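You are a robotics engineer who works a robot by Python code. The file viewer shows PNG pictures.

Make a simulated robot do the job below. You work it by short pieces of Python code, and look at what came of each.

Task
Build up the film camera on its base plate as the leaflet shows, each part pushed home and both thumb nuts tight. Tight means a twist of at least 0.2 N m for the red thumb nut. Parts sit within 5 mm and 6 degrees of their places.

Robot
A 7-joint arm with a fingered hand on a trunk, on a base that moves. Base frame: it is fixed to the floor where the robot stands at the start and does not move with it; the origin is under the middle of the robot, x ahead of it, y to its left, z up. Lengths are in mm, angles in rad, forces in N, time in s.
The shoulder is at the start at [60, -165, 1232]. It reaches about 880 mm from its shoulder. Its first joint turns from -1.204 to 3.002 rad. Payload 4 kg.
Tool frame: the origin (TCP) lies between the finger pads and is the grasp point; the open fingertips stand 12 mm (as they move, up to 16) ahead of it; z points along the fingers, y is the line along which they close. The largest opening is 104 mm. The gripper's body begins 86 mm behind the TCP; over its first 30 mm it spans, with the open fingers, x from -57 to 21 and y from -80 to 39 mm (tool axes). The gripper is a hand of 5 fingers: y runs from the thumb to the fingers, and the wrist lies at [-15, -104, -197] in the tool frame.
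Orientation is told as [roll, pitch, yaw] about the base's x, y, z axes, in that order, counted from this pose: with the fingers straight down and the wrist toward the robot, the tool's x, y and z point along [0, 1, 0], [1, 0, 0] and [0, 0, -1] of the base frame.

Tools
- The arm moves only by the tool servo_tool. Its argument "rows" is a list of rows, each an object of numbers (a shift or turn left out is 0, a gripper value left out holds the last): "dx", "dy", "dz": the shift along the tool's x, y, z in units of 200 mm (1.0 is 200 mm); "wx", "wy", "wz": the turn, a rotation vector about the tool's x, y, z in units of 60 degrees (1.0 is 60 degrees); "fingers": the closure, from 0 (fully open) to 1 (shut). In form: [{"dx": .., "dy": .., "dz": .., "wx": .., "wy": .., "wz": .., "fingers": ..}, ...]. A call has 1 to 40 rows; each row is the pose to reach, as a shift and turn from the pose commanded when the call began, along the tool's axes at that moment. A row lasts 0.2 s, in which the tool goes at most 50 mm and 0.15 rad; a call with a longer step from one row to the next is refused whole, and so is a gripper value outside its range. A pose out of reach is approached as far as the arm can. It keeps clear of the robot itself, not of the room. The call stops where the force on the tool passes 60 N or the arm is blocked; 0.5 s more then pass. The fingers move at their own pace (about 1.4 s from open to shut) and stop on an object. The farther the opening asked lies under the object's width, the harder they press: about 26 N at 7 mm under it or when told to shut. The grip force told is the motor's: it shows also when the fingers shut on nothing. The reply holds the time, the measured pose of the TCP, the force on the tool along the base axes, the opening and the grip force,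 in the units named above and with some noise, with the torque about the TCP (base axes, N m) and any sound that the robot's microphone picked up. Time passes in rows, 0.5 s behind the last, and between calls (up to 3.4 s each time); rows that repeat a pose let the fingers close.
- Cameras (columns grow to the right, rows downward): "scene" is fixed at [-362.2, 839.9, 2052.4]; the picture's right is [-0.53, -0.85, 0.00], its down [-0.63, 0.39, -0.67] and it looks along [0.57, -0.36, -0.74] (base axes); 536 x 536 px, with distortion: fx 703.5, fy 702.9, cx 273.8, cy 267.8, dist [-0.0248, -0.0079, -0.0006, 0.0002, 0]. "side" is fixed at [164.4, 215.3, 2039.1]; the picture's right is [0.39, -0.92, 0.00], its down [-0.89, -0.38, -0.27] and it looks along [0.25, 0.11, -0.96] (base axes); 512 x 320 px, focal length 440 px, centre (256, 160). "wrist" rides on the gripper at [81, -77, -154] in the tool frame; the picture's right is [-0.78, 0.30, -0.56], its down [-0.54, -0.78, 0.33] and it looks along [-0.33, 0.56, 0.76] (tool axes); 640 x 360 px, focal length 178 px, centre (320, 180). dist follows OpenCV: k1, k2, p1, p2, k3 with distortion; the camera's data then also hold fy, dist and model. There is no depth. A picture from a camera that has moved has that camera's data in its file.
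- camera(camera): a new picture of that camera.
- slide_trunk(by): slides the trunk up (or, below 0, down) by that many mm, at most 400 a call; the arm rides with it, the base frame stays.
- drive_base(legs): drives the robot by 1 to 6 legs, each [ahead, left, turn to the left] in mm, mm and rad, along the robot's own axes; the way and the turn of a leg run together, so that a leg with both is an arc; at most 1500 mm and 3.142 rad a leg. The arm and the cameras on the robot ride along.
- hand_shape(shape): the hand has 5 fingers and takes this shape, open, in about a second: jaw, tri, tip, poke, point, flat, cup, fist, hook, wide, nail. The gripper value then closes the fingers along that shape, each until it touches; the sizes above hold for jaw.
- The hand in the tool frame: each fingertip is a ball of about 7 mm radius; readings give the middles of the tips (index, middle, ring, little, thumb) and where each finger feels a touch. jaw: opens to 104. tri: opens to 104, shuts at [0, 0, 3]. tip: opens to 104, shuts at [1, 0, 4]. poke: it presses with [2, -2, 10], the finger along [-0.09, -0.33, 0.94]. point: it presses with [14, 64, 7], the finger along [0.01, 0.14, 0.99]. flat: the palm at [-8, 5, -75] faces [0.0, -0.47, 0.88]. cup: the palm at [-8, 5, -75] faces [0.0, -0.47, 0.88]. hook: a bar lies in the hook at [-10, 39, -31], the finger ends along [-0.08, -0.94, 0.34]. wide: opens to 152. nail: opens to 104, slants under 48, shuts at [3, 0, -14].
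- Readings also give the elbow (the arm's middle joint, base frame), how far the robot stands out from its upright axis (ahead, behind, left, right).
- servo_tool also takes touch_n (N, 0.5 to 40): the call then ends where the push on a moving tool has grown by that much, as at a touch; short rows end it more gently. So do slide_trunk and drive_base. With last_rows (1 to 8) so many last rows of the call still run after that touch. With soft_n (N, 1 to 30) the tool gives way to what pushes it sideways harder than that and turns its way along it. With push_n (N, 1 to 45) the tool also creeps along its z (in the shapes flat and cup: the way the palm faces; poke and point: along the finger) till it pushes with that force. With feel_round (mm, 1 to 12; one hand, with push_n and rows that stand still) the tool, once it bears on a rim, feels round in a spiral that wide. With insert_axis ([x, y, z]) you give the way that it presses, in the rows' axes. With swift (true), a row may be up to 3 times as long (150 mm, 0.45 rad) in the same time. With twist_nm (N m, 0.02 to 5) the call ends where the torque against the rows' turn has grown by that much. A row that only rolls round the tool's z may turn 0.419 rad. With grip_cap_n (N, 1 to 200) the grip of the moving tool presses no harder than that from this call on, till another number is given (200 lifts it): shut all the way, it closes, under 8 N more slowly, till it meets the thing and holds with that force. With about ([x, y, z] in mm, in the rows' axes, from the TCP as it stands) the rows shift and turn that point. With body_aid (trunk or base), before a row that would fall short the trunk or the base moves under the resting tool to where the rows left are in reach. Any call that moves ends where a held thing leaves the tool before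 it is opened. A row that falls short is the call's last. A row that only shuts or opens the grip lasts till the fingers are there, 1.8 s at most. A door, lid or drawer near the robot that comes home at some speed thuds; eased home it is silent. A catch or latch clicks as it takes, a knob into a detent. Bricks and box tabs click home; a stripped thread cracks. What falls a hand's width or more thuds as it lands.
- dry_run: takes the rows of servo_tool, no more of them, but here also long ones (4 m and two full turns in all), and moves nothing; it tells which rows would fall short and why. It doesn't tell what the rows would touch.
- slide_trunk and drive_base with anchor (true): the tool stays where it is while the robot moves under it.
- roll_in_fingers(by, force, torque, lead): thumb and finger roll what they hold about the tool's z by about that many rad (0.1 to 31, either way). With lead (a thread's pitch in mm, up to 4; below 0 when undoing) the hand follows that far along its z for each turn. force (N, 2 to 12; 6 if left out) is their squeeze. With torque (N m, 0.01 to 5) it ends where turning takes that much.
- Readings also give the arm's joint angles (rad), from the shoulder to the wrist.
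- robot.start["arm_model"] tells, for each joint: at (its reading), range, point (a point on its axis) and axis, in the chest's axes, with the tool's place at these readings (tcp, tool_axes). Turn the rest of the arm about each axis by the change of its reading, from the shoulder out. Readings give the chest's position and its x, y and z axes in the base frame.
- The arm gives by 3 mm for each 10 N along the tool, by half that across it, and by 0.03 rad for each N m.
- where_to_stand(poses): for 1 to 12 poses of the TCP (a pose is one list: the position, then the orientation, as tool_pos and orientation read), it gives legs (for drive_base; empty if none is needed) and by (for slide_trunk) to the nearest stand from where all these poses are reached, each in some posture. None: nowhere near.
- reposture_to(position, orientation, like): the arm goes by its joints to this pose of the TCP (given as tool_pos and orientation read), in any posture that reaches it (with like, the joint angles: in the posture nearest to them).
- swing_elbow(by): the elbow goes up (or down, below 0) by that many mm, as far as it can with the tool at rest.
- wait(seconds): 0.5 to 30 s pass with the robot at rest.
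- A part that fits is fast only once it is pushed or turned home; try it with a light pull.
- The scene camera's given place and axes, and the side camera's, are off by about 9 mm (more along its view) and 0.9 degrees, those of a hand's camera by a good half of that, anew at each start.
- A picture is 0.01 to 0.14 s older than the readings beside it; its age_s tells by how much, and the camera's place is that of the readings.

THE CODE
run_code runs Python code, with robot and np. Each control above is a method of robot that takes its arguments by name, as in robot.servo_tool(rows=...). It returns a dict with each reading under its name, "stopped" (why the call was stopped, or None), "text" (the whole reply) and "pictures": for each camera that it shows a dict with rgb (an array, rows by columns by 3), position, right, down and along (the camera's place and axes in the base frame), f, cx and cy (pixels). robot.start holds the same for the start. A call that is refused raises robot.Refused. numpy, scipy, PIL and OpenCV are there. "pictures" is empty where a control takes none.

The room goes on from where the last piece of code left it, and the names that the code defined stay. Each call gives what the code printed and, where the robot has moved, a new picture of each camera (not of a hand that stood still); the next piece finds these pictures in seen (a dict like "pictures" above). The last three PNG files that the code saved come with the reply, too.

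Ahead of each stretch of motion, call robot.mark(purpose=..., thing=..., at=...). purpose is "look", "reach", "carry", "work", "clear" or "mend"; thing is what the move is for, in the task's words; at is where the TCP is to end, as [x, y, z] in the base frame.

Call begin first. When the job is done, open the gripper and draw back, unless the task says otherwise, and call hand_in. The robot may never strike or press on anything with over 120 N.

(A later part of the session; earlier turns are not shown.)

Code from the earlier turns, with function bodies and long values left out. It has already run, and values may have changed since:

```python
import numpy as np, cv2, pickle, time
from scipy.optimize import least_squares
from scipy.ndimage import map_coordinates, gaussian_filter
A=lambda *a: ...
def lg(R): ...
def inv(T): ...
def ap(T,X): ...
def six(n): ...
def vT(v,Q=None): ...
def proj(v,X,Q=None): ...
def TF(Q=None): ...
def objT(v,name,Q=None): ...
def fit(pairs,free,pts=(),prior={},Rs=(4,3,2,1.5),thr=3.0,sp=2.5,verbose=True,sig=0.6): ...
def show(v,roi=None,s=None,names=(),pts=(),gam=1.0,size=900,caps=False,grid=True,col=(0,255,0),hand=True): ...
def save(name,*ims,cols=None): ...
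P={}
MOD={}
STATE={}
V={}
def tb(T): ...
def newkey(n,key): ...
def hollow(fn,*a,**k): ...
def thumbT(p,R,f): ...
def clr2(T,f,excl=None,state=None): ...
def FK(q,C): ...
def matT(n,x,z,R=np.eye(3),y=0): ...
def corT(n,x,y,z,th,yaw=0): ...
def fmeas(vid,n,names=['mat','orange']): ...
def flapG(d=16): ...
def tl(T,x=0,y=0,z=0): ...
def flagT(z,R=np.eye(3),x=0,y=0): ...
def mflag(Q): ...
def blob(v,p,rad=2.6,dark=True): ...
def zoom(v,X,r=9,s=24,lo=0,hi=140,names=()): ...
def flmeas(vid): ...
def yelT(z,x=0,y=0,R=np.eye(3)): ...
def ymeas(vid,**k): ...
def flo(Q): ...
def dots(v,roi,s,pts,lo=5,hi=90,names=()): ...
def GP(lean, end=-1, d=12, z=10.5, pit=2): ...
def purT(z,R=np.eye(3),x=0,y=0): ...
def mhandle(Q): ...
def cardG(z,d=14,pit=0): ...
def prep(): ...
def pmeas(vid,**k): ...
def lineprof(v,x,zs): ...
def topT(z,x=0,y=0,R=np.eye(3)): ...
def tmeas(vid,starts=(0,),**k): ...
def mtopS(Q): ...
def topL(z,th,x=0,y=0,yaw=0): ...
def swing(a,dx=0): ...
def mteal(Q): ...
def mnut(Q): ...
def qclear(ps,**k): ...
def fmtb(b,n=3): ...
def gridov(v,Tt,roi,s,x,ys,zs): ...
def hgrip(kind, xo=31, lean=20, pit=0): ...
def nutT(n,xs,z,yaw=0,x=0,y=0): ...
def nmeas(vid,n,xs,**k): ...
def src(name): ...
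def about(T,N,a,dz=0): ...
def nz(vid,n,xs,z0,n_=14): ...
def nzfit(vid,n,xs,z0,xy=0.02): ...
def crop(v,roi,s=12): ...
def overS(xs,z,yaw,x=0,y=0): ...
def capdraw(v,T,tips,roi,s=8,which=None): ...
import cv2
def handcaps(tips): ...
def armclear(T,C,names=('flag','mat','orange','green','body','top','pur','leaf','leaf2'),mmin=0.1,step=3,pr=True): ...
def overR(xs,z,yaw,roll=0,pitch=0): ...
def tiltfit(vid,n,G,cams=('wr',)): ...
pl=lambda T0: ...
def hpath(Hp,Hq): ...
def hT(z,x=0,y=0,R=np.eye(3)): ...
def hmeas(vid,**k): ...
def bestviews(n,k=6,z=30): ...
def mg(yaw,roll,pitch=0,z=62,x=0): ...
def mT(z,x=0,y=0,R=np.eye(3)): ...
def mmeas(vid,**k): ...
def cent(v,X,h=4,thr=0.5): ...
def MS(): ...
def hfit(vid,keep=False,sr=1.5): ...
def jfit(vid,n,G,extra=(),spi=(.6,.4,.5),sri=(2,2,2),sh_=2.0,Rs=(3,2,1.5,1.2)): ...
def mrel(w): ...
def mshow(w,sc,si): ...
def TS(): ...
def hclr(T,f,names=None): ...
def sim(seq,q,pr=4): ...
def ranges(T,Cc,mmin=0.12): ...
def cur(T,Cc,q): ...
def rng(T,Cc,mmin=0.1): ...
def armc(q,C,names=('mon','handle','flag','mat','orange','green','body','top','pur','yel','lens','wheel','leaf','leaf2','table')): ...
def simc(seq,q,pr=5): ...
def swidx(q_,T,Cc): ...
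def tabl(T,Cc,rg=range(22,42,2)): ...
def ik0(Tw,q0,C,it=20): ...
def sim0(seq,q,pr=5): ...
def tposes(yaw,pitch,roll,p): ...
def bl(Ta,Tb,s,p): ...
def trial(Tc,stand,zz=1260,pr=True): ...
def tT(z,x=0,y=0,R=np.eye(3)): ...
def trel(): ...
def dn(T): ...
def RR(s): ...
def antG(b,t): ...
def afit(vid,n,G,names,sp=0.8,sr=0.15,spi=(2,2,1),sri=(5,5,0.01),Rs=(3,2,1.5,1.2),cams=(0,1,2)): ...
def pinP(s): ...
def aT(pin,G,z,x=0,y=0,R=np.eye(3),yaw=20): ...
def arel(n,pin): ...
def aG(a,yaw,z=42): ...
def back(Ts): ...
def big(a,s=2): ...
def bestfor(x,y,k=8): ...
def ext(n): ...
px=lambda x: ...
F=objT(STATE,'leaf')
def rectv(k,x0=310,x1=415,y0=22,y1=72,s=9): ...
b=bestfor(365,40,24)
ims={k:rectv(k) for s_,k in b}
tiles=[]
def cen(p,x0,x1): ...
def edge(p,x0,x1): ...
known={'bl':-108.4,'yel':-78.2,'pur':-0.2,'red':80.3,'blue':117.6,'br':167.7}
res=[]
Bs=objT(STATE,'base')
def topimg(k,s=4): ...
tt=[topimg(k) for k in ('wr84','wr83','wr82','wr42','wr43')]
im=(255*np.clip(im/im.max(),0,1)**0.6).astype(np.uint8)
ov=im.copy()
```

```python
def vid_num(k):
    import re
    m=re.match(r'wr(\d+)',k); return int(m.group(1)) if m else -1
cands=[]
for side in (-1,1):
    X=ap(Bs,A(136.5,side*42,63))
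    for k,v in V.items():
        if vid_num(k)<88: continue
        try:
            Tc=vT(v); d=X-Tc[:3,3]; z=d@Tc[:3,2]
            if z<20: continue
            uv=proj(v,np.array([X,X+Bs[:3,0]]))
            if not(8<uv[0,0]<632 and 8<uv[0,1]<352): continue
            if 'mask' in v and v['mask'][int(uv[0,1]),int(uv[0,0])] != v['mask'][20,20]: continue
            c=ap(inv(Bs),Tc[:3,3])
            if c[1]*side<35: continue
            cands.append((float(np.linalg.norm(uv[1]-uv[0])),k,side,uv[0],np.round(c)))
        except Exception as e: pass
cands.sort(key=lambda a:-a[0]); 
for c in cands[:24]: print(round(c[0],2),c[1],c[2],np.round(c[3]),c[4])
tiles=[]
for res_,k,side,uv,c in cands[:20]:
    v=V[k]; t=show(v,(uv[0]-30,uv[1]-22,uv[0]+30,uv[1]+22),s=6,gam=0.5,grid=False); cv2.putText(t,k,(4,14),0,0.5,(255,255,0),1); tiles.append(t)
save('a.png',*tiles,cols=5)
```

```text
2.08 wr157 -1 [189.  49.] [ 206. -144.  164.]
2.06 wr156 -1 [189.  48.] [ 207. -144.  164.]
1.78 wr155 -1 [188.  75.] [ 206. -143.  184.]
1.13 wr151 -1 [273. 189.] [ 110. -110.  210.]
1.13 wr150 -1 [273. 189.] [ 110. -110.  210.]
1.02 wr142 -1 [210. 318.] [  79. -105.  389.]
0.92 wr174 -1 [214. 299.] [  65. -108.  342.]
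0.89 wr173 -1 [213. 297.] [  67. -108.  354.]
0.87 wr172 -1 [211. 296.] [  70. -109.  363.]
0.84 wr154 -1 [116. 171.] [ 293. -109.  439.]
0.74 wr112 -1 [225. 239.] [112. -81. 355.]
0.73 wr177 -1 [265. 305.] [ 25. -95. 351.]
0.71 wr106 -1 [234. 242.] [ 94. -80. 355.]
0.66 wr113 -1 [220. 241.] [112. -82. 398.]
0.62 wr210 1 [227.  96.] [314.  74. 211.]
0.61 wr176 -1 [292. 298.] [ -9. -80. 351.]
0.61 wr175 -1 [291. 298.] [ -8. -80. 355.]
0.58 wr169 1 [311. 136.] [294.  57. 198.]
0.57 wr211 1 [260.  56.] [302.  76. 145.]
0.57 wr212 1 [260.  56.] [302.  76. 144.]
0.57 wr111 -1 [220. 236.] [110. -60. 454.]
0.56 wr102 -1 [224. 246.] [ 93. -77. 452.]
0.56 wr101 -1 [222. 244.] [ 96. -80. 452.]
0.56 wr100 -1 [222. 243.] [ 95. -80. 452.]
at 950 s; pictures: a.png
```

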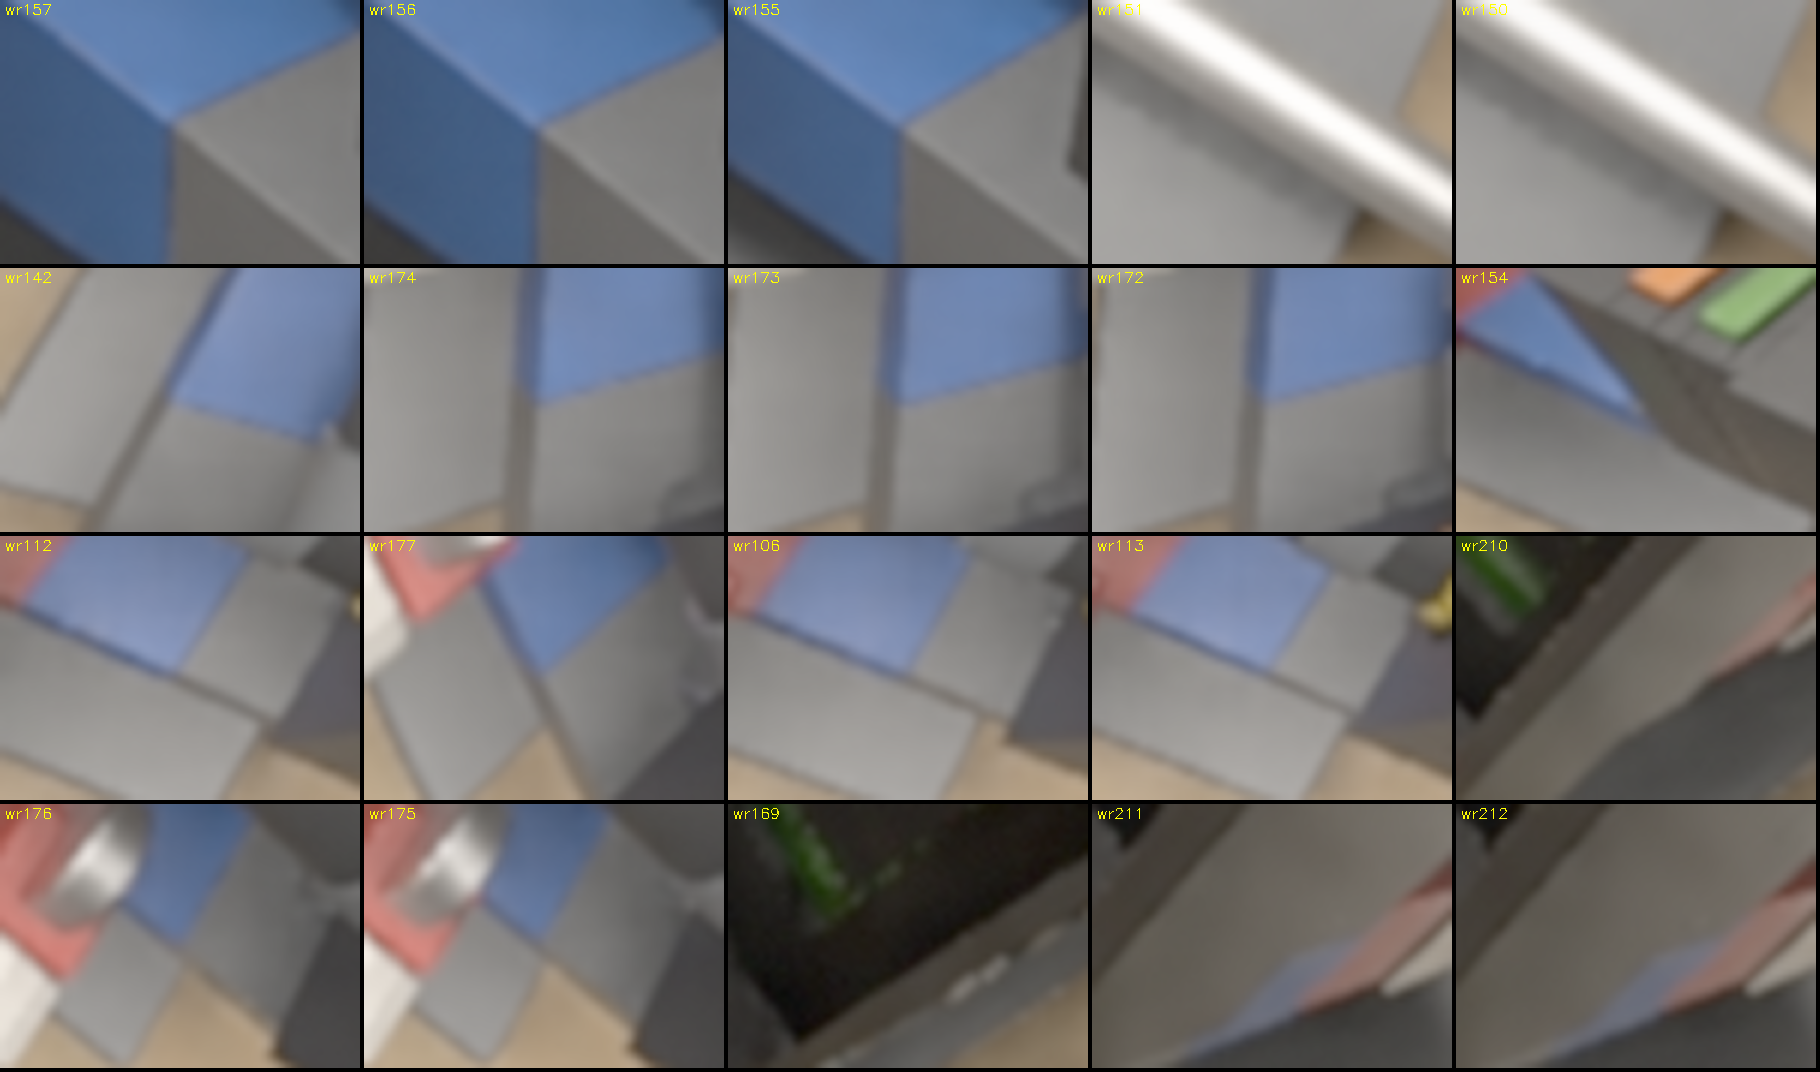

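```python
v=V['wr156']; v2=V['wr155']
save('a.png',show(v,(60,0,330,200),s=3,gam=0.5),show(v2,(60,0,330,200),s=3,gam=0.5))
tiles=[]
for k in ('wr220','wr224','wr225','wr227','wr232','wr234'):
    vv_=V[k]; uv=proj(vv_,ap(Bs,A(110,-42,55)))
    t=show(vv_,(uv[0]-40,uv[1]-32,uv[0]+40,uv[1]+32),s=7,gam=0.5,grid=False); cv2.putText(t,k,(4,14),0,0.5,(255,255,0),1); tiles.append(t)
save('b.png',*tiles,cols=3)
ks=[k for k in V if k.startswith('si') and k[2:].isdigit() and int(k[2:])>=122]
tiles=[]
for k in [ks[0],ks[len(ks)//4],ks[len(ks)//2],'si223','si234']:
    t=show(V[k],(325,160,445,240),s=5,gam=0.55); cv2.putText(t,k,(4,34),0,0.6,(255,255,0),1); tiles.append(t)
save('c.png',*tiles,cols=3)
```

```text
at 950 s; pictures: a.png, b.png, c.png
```

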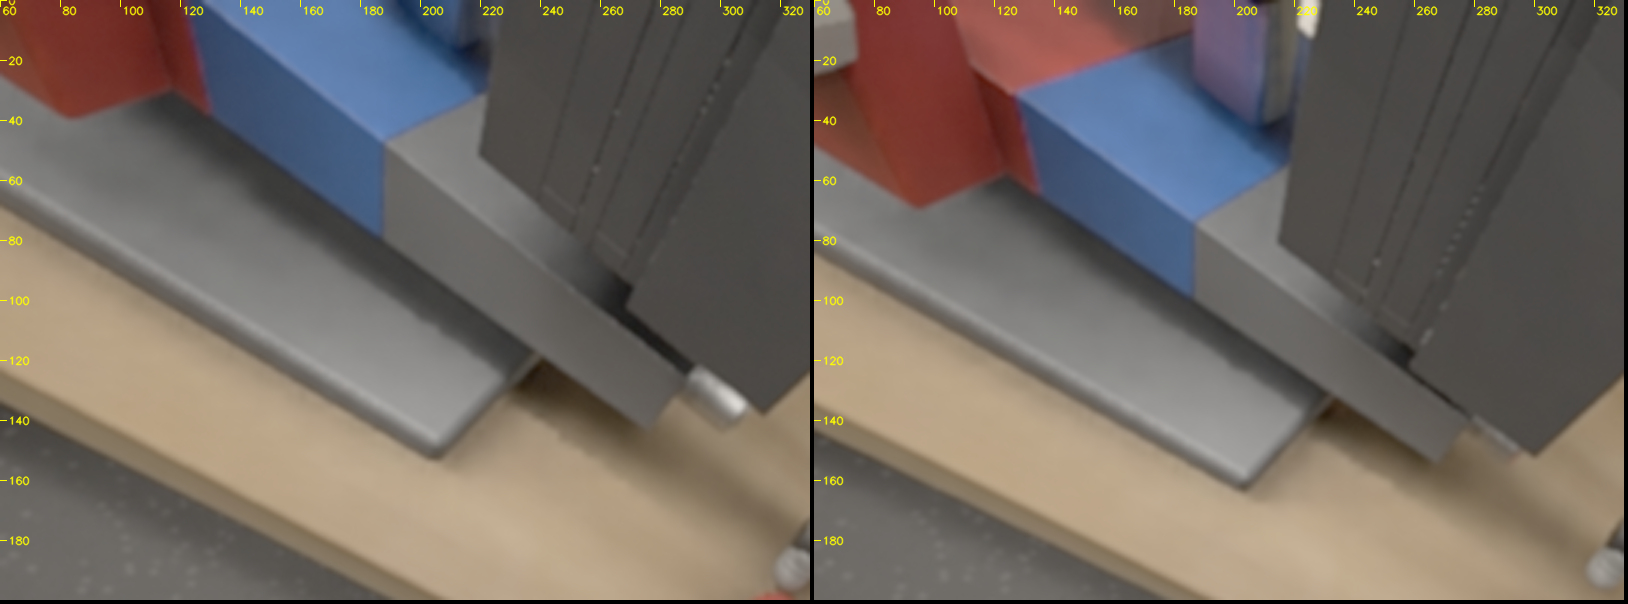

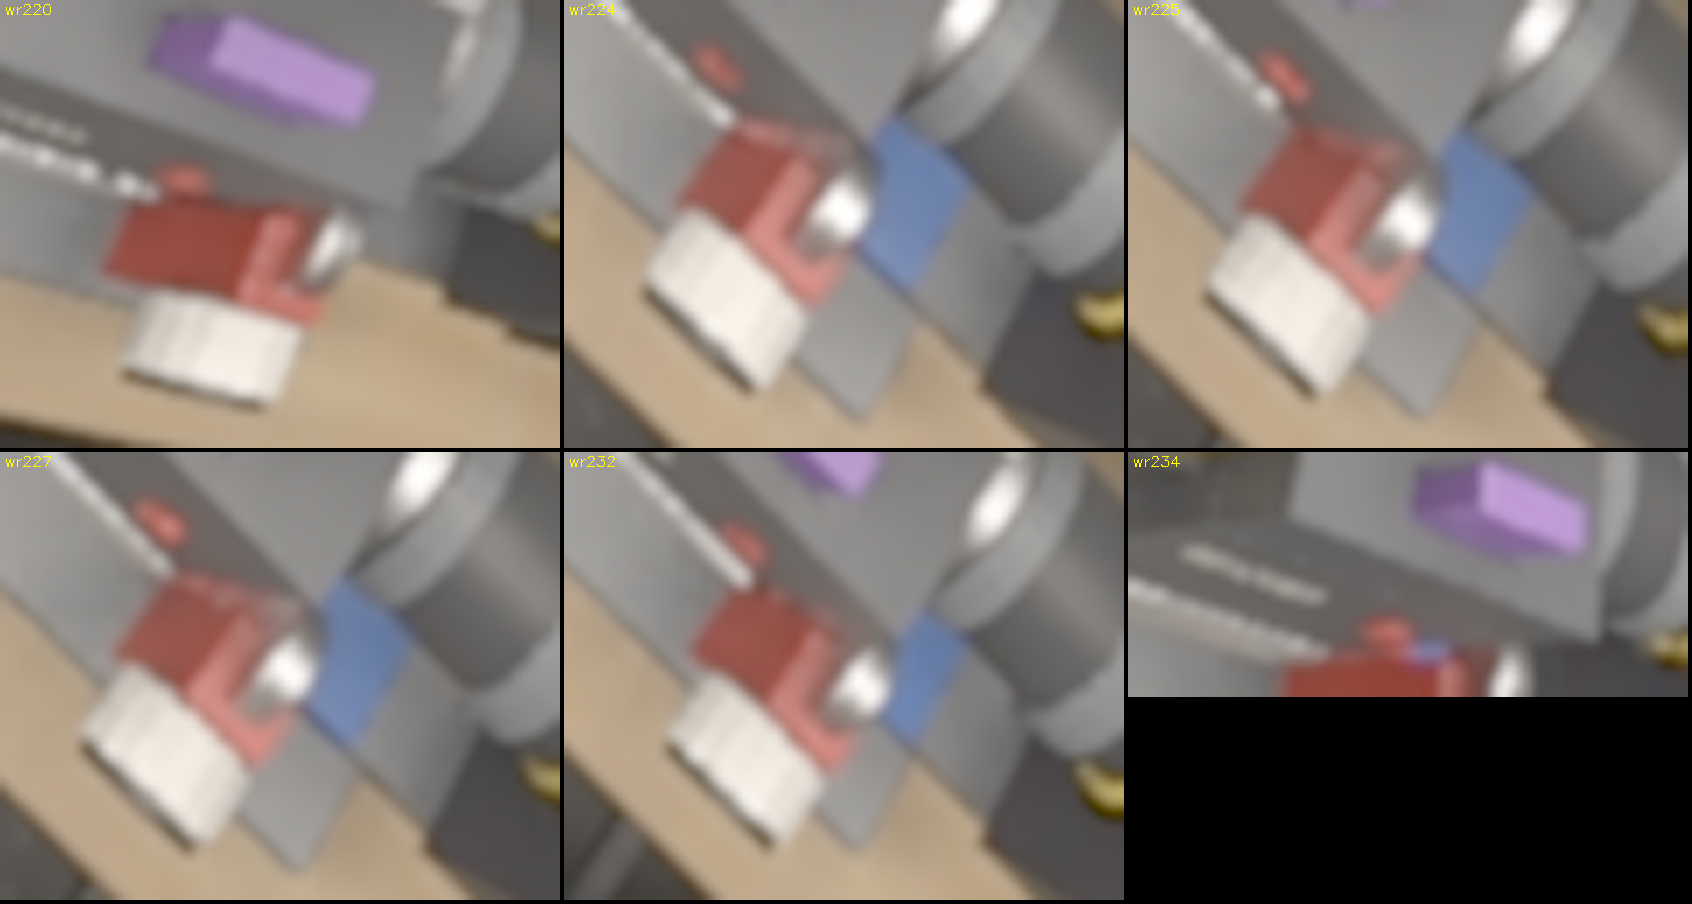

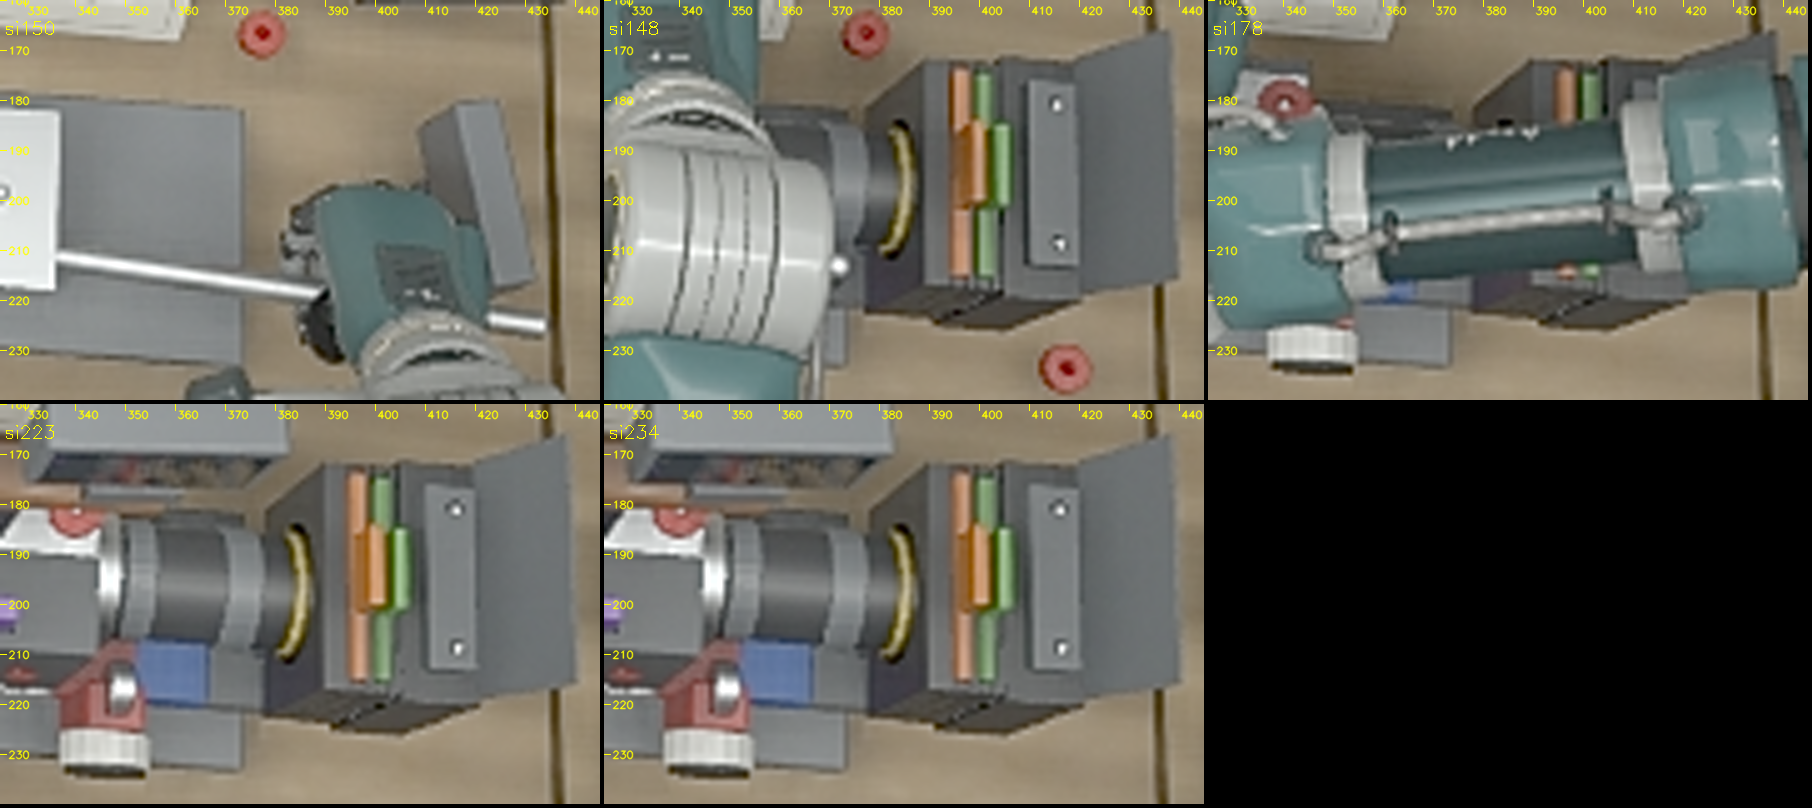

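```python
ref=V['si234']['img'].astype(np.float32)
def shift_of(v,roi):
    x0,y0,x1,y1=roi; a=ref[y0:y1,x0:x1]; g=v['img'].astype(np.float32)
    gx,gy=np.meshgrid(np.arange(x0,x1,dtype=np.float32),np.arange(y0,y1,dtype=np.float32))
    def f(p):
        b=np.stack([map_coordinates(g[...,c],[gy+p[1],gx+p[0]],order=3) for c in range(3)],-1); k=(a*b).sum((0,1))/(b*b).sum((0,1)); return (a-b*k).ravel()
    s=least_squares(f,[-0.2,0.05],diff_step=None,x_scale=1,loss='soft_l1',f_scale=6); return s.x,np.sqrt(np.mean(f(s.x)**2))
rois={'pins':(408,176,422,214),'flag':(430,166,444,220),'filt':(392,172,408,184),'joint':(360,210,372,220),'redblue':(349,208,357,220),'wheel':(334,224,357,237),'plate':(364,224,378,237)}
seen_t=set()
for k,v in V.items():
    if not k.startswith('si'): continue
    t=v.get('r',{}).get('t',0)
    if t<330 or int(t/25) in seen_t: continue
    o={n:shift_of(v,r_) for n,r_ in rois.items()}
    good={n:round(float(s[0][0]),2) for n,s in o.items() if s[1]<9}
    if len(good)>=4: seen_t.add(int(t/25)); print(k,t,good)
```

```text
si114 389.3 {'filt': -0.07, 'joint': -0.04, 'redblue': -0.25, 'wheel': -0.11, 'plate': 0.0}
si118 401.1 {'joint': -0.04, 'redblue': -0.23, 'wheel': -0.21, 'plate': 0.02}
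si131 441.9 {'pins': -0.47, 'flag': -0.27, 'joint': -0.05, 'wheel': -0.18, 'plate': -0.0}
si133 453.3 {'pins': -0.47, 'flag': -0.28, 'joint': -0.06, 'wheel': -0.19, 'plate': 0.02}
si141 476.6 {'pins': -0.46, 'flag': -0.29, 'joint': -0.06, 'plate': -0.01}
si151b 511.8 {'pins': -0.42, 'flag': -0.17, 'joint': 2.0, 'plate': 0.04}
si155 526.0 {'pins': -0.43, 'joint': -0.06, 'wheel': -0.2, 'plate': 0.05}
si168 661.7 {'joint': -0.04, 'redblue': -0.08, 'wheel': -0.23, 'plate': 0.06}
si179 768.9 {'joint': -0.03, 'redblue': -0.04, 'wheel': -0.06, 'plate': -0.01}
si180 777.5 {'pins': -0.06, 'flag': -0.05, 'filt': -0.01, 'joint': -0.01, 'redblue': -0.03, 'wheel': -0.02, 'plate': 0.03}
si191 803.5 {'pins': -0.04, 'flag': -0.03, 'filt': -0.0, 'joint': -0.03, 'redblue': -0.02, 'wheel': 0.07, 'plate': 0.01}
si205 844.8 {'joint': 0.0, 'redblue': -0.02, 'wheel': 0.02, 'plate': 0.01}
si209 864.4 {'pins': -0.02, 'flag': -0.02, 'filt': -0.02, 'joint': -0.02, 'redblue': -0.01, 'wheel': -0.04, 'plate': -0.01}
si213 877.7 {'joint': -0.0, 'redblue': -0.01, 'wheel': -0.05, 'plate': -0.02}
si219 902.2 {'pins': 0.0, 'flag': -0.0, 'filt': -0.01, 'joint': -0.02, 'redblue': -0.0, 'wheel': -0.01, 'plate': 0.03}
si228 931.8 {'pins': -0.0, 'flag': -0.01, 'filt': -0.03, 'joint': -0.01, 'redblue': 0.0, 'wheel': 0.01, 'plate': 0.01}
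at 950 s; pictures: none, as the robot has not moved
```

```python
print([(k,np.round(M[:3,3],1),np.round(h,1)) for k,M,h,f in MOD['wheel'](P)]); print(np.round(inv(Bs)@objT(STATE,'wheel'),2)); print([(k,np.round(M[:3,3],1),np.round(h,1)) for k,M,h,f in MOD['red'](P)])
for k in ('si69','si70','si72','si75','si80','si90','si114','si131','si155','si168','si180','si209','si228'):
    if k in V: s_=shift_of(V[k],(334,224,357,237)); print(k,V[k]['r']['t'],np.round(s_[0],2),round(float(s_[1]),1))
X=ap(Bs,A(80,-67,100)); cands=[]
for k,v in V.items():
    if vid_num(k)<69 or k in('wr150','wr151'): continue
    try:
        Tc=vT(v); z=(X-Tc[:3,3])@Tc[:3,2]
        if z<15: continue
        uv=proj(v,np.array([X,X+Bs[:3,1]])); c=ap(inv(Bs),Tc[:3,3])
        if not(8<uv[0,0]<330 and 8<uv[0,1]<352): continue
        ang=np.degrees(np.arctan2(abs(c[1]+67),np.hypot(c[0]-80,c[2]-100)))
        if ang<12: cands.append((float(np.linalg.norm(uv[1]-uv[0])),k,uv[0],np.round(c),round(ang)))
    except Exception: pass
cands.sort(key=lambda a:-a[0]); tiles=[]
for res_,k,uv,c,ang in cands[:10]:
    print(round(res_,2),k,c,ang); t=show(V[k],(uv[0]-30,uv[1]-26,uv[0]+30,uv[1]+26),s=6,gam=0.6,grid=False); cv2.putText(t,k,(4,14),0,0.5,(255,255,0),1); tiles.append(t)
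save('a.png',*tiles,cols=5)
```

```text
[('cyl', array([0. , 0. , 7.1]), array([22.3, 22.3,  7.1])), ('cyl', array([ 0. ,  0. , 16.5]), array([19.2, 19.2,  2.2]))]
[[  0.    -1.    -0.    79.9 ]
 [  0.     0.    -1.   -64.89]
 [  1.    -0.     0.    89.59]
 [  0.     0.     0.     1.  ]]
[('box', array([ 0. ,  0. , 12.2]), array([20. , 44.3, 12.2])), ('box', array([  0. , -54.7,  36.8]), array([13.4, 10.5, 36.8])), ('cyl', array([  0. , -46.5,  77.4]), array([13.4, 13.4,  5.6])), ('cyl', array([  0. , -71.8,  49.2]), array([4.1, 4.1, 6.6])), ('cyl', array([-20. , -30. ,  11.8]), array([7.9, 7.9, 0. ])), ('cyl', array([ 20. , -30. ,  11.8]), array([7.9, 7.9, 0. ])), ('cyl', array([-20. ,  30. ,  11.8]), array([7.9, 7.9, 0. ])), ('cyl', array([20. , 30. , 11.8]), array([7.9, 7.9, 0. ]))]
si69 221.6 [-0.3  -0.75] 14.4
si70 225.4 [-0.28 -0.78] 14.1
si75 248.1 [-0.18 -0.06] 7.4
si80 273.9 [-0.25 -0.06] 7.2
si90 297.1 [-0.17 -0.1 ] 7.5
si114 389.3 [-0.11 -0.  ] 7.1
si131 441.9 [-0.18 -0.01] 6.0
si155 526.0 [-0.2  -0.03] 5.2
si168 661.7 [-0.23 -0.04] 7.3
si180 777.5 [-0.02 -0.  ] 4.1
si209 864.4 [-0.04 -0.01] 3.1
si228 931.8 [0.01 0.01] 3.5
1.17 wr154 [ 293. -109.  439.] 6
1.15 wr112 [112. -81. 355.] 3
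1.11 wr106 [ 94. -80. 355.] 3
1.1 wr174 [  65. -108.  342.] 10
1.09 wr93 [315. -26. 194.] 9
1.07 wr94 [317. -28. 195.] 9
1.05 wr173 [  67. -108.  354.] 9
1.05 wr177 [ 25. -95. 351.] 6
1.02 wr172 [  70. -109.  363.] 9
1.02 wr176 [ -9. -80. 351.] 3
at 950 s; pictures: a.png
```

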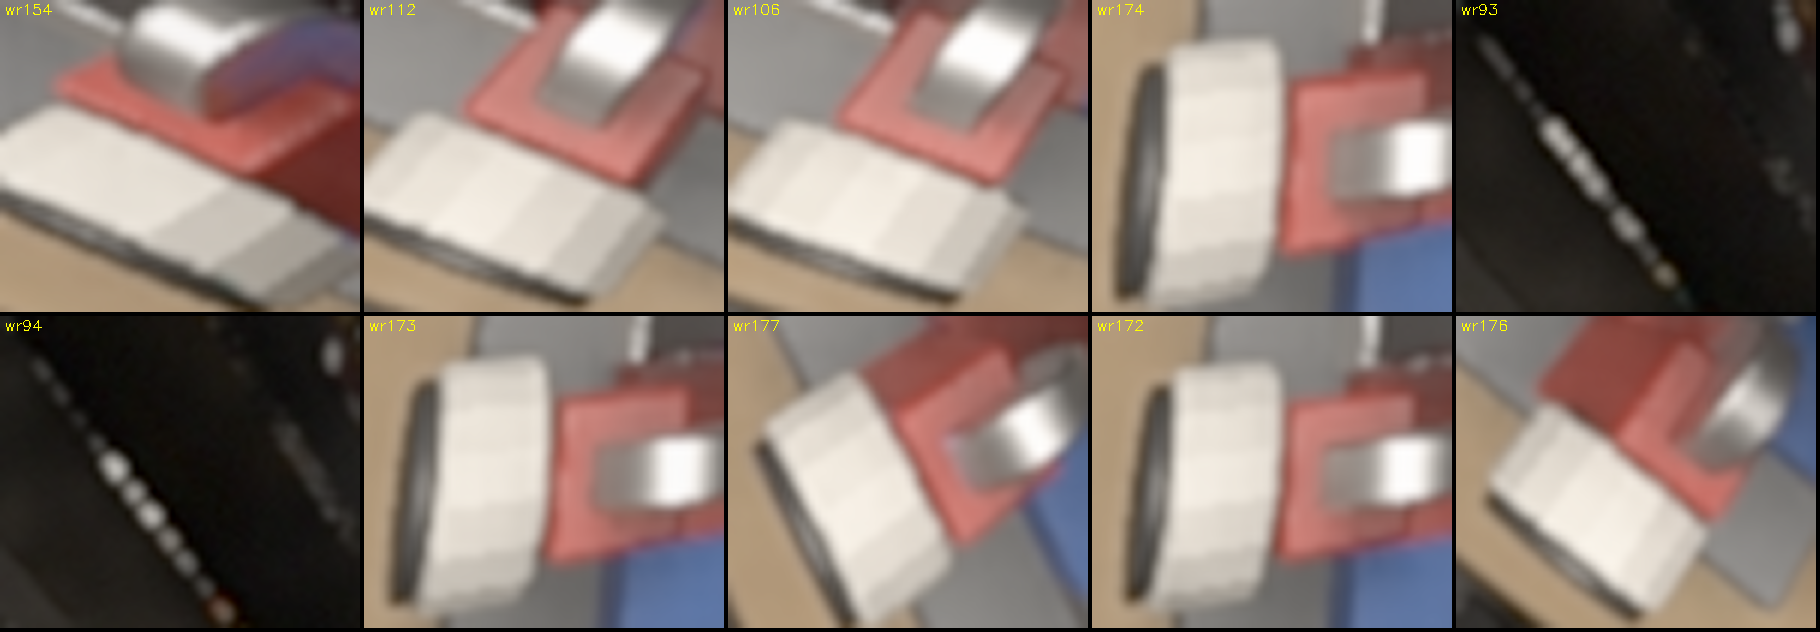

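```python
tiles=[]
for k in [k for k in V if k.startswith('si') and k[2:].isdigit() and 66<=int(k[2:])<=77]+['si234']:
    t=show(V[k],(328,205,364,241),s=10,gam=0.7); cv2.putText(t,k+' %.0f'%V[k]['r']['t'],(24,34),0,0.6,(255,255,0),1); tiles.append(t)
save('a.png',*tiles,cols=5)
for k in [k for k in V if 66<=vid_num(k)<=76]:
    rr=V[k]['r']; print(k,rr['t'],np.round(tb(V[k]['tool'])[:3,3],1),rr.get('stopped'),np.round(TF()[:3,:3].T@rr['force'],1),rr.get('heard'),rr['opening'])
for grp in (('wr106','wr112'),('wr172','wr173','wr174'),('wr176','wr177'),('wr224','wr227','wr232')):
    vv=[V[k] for k in grp]; bak=[dict(v['state']) for v in vv]; s0_=dict(STATE)
    newkey('wheel','wheelChk2'); newkey('red','redChk2')
    for v in vv: v['state']['wheel']='wheelChk2'; v['state']['red']='redChk2'
    pr={k:(P[k],3.0 if i<3 else 1.0) for n in('wheelChk2','redChk2') for i,k in enumerate(six(n))}
    for n in('wheelChk2','redChk2'): pr[six(n)[2]]=(P[six(n)[2]],0.3)
    fit([(v,['wheel','red']) for v in vv],list(pr),prior=pr,Rs=(3,2,1.5),sp=1.5,verbose=False)
    print(grp,'wheel in red',np.round((inv(objT(STATE,'red'))@objT(STATE,'wheel'))[:3,3],1),'red',np.round((inv(Bs)@objT(STATE,'red'))[:3,3],1))
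    STATE.update(s0_)
    for v,b_ in zip(vv,bak): v['state']=b_
print('seat',np.round((inv(objT(STATE,'red'))@objT(STATE,'wheel'))[:3,3],1))
```

```text
wr66 199.5 [-313.6   -7.6   45.1] None [-0.  -0.1  0.2] None 60.8
wr67 203.0 [-315.2   -6.6   12.7] None [ 0.4 -0.4  0.4] None 32.3
wr68 208.5 [  78.7 -103.3   88.3] None [-0.2 -0.   0.4] None 31.8
wr69 221.6 [-402.2   16.9  145.7] None [ 0.6 -0.2 -1. ] None 103.2
wr70 225.4 [-399.9   20.1   86.2] None [ 0.8 -0.9  2.7] None 97.6
wr71 228.8 [-400.8   25.5   94.5] None [ 0.5 -0.8  0.4] None 84.6
wr72 230.3 [-398.8   23.1  116.7] None [ -0.8  -0.9 -11.2] None 84.6
wr73 235.9 [ -8.8  -4.5 184.8] None [ -0.6   0.4 -10.8] None 84.4
wr74 241.8 [ -5.8  -4.  165.6] stopped in row 10: the force on the tool changed by as much as was asked; the commanded pose now lies on the row's line, as far along as the tool got [ 0.6  0.  -2.7] snap 84.6
wr75 248.1 [-510.2   87.1  126.5] None [ 0.3  0.3 -0.6] None 83.3
wr76 253.8 [-519.    94.    53.8] None [1.3 0.6 0.9] None 44.0
('wr106', 'wr112') wheel in red [  0.8 -64.5  49.9] red [80.5  0.3 40.4]
('wr172', 'wr173', 'wr174') wheel in red [ -0.3 -64.4  50.4] red [80.4  0.6 40.3]
('wr176', 'wr177') wheel in red [ -1.1 -64.   50.1] red [80.4  0.6 40.3]
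('wr224', 'wr227', 'wr232') wheel in red [ -1.  -62.9  51.6] red [81.4  0.5 40.4]
seat [  0.  -65.2  49.2]
at 950 s; pictures: a.png
```

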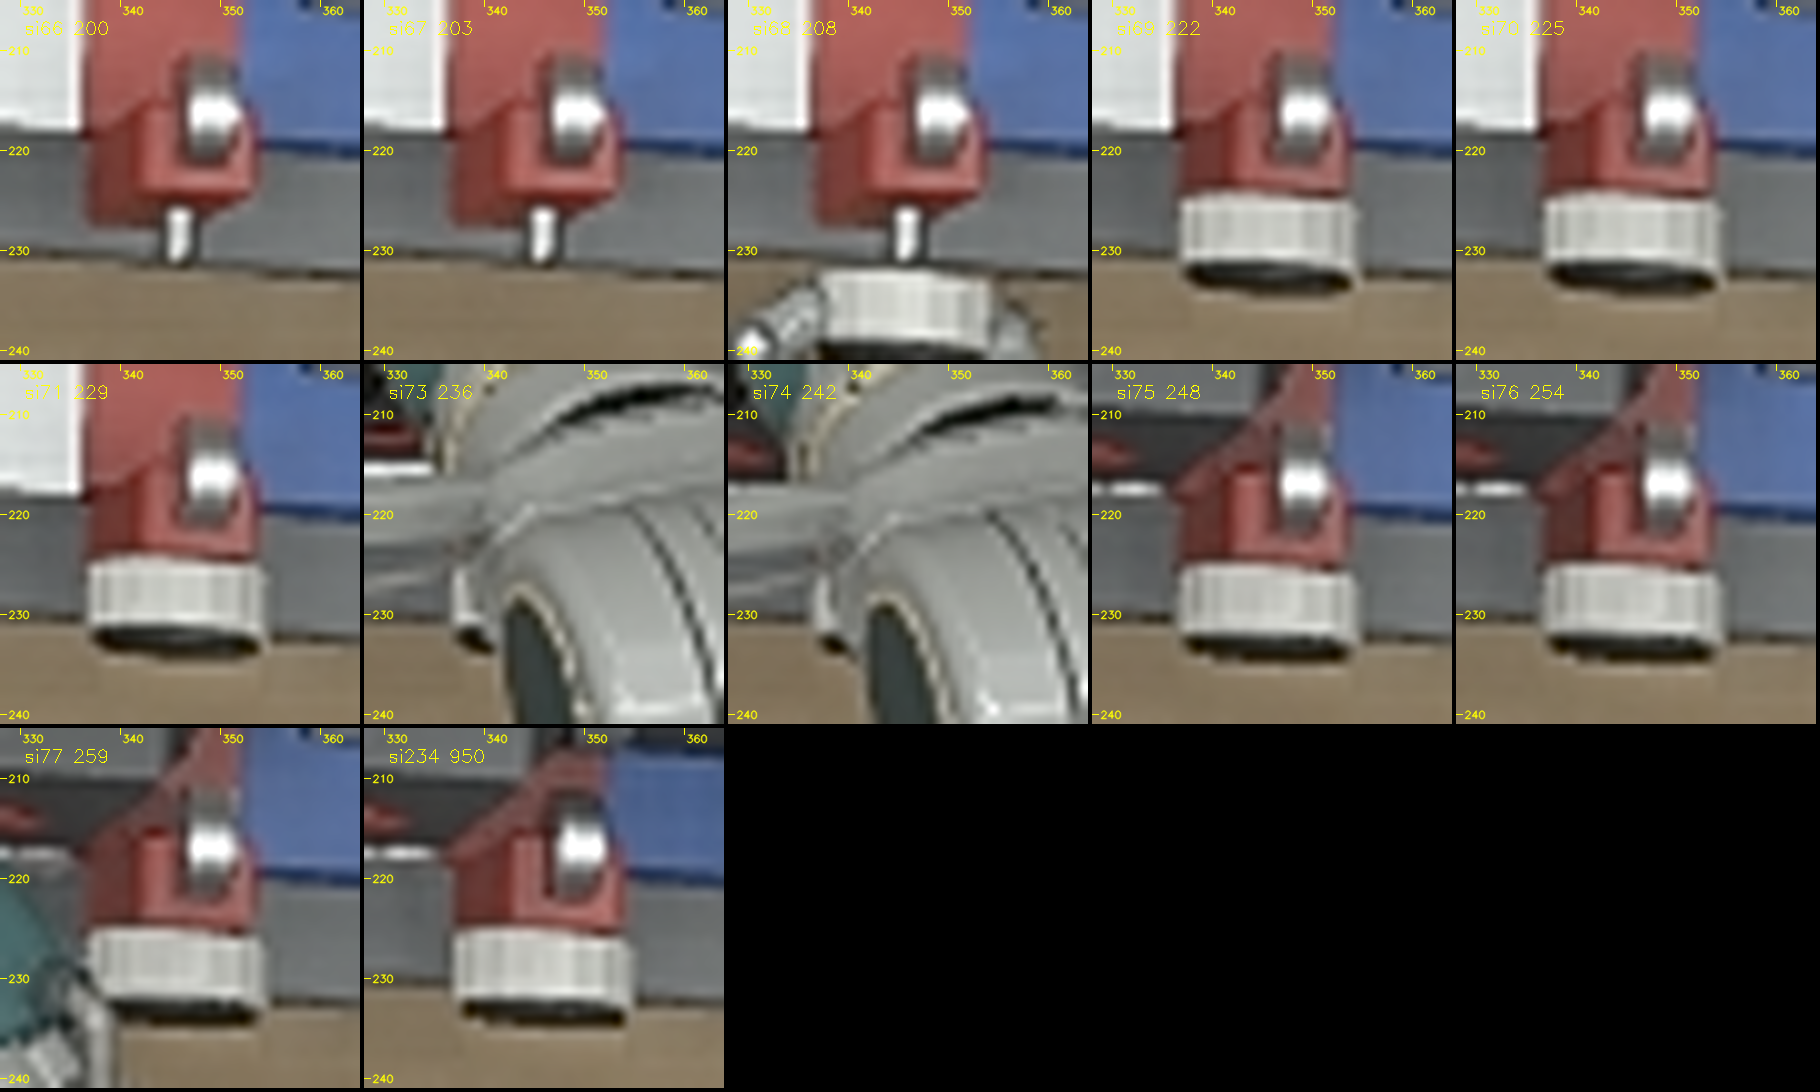

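Request:
hand_in()

```text
Handed in.
```

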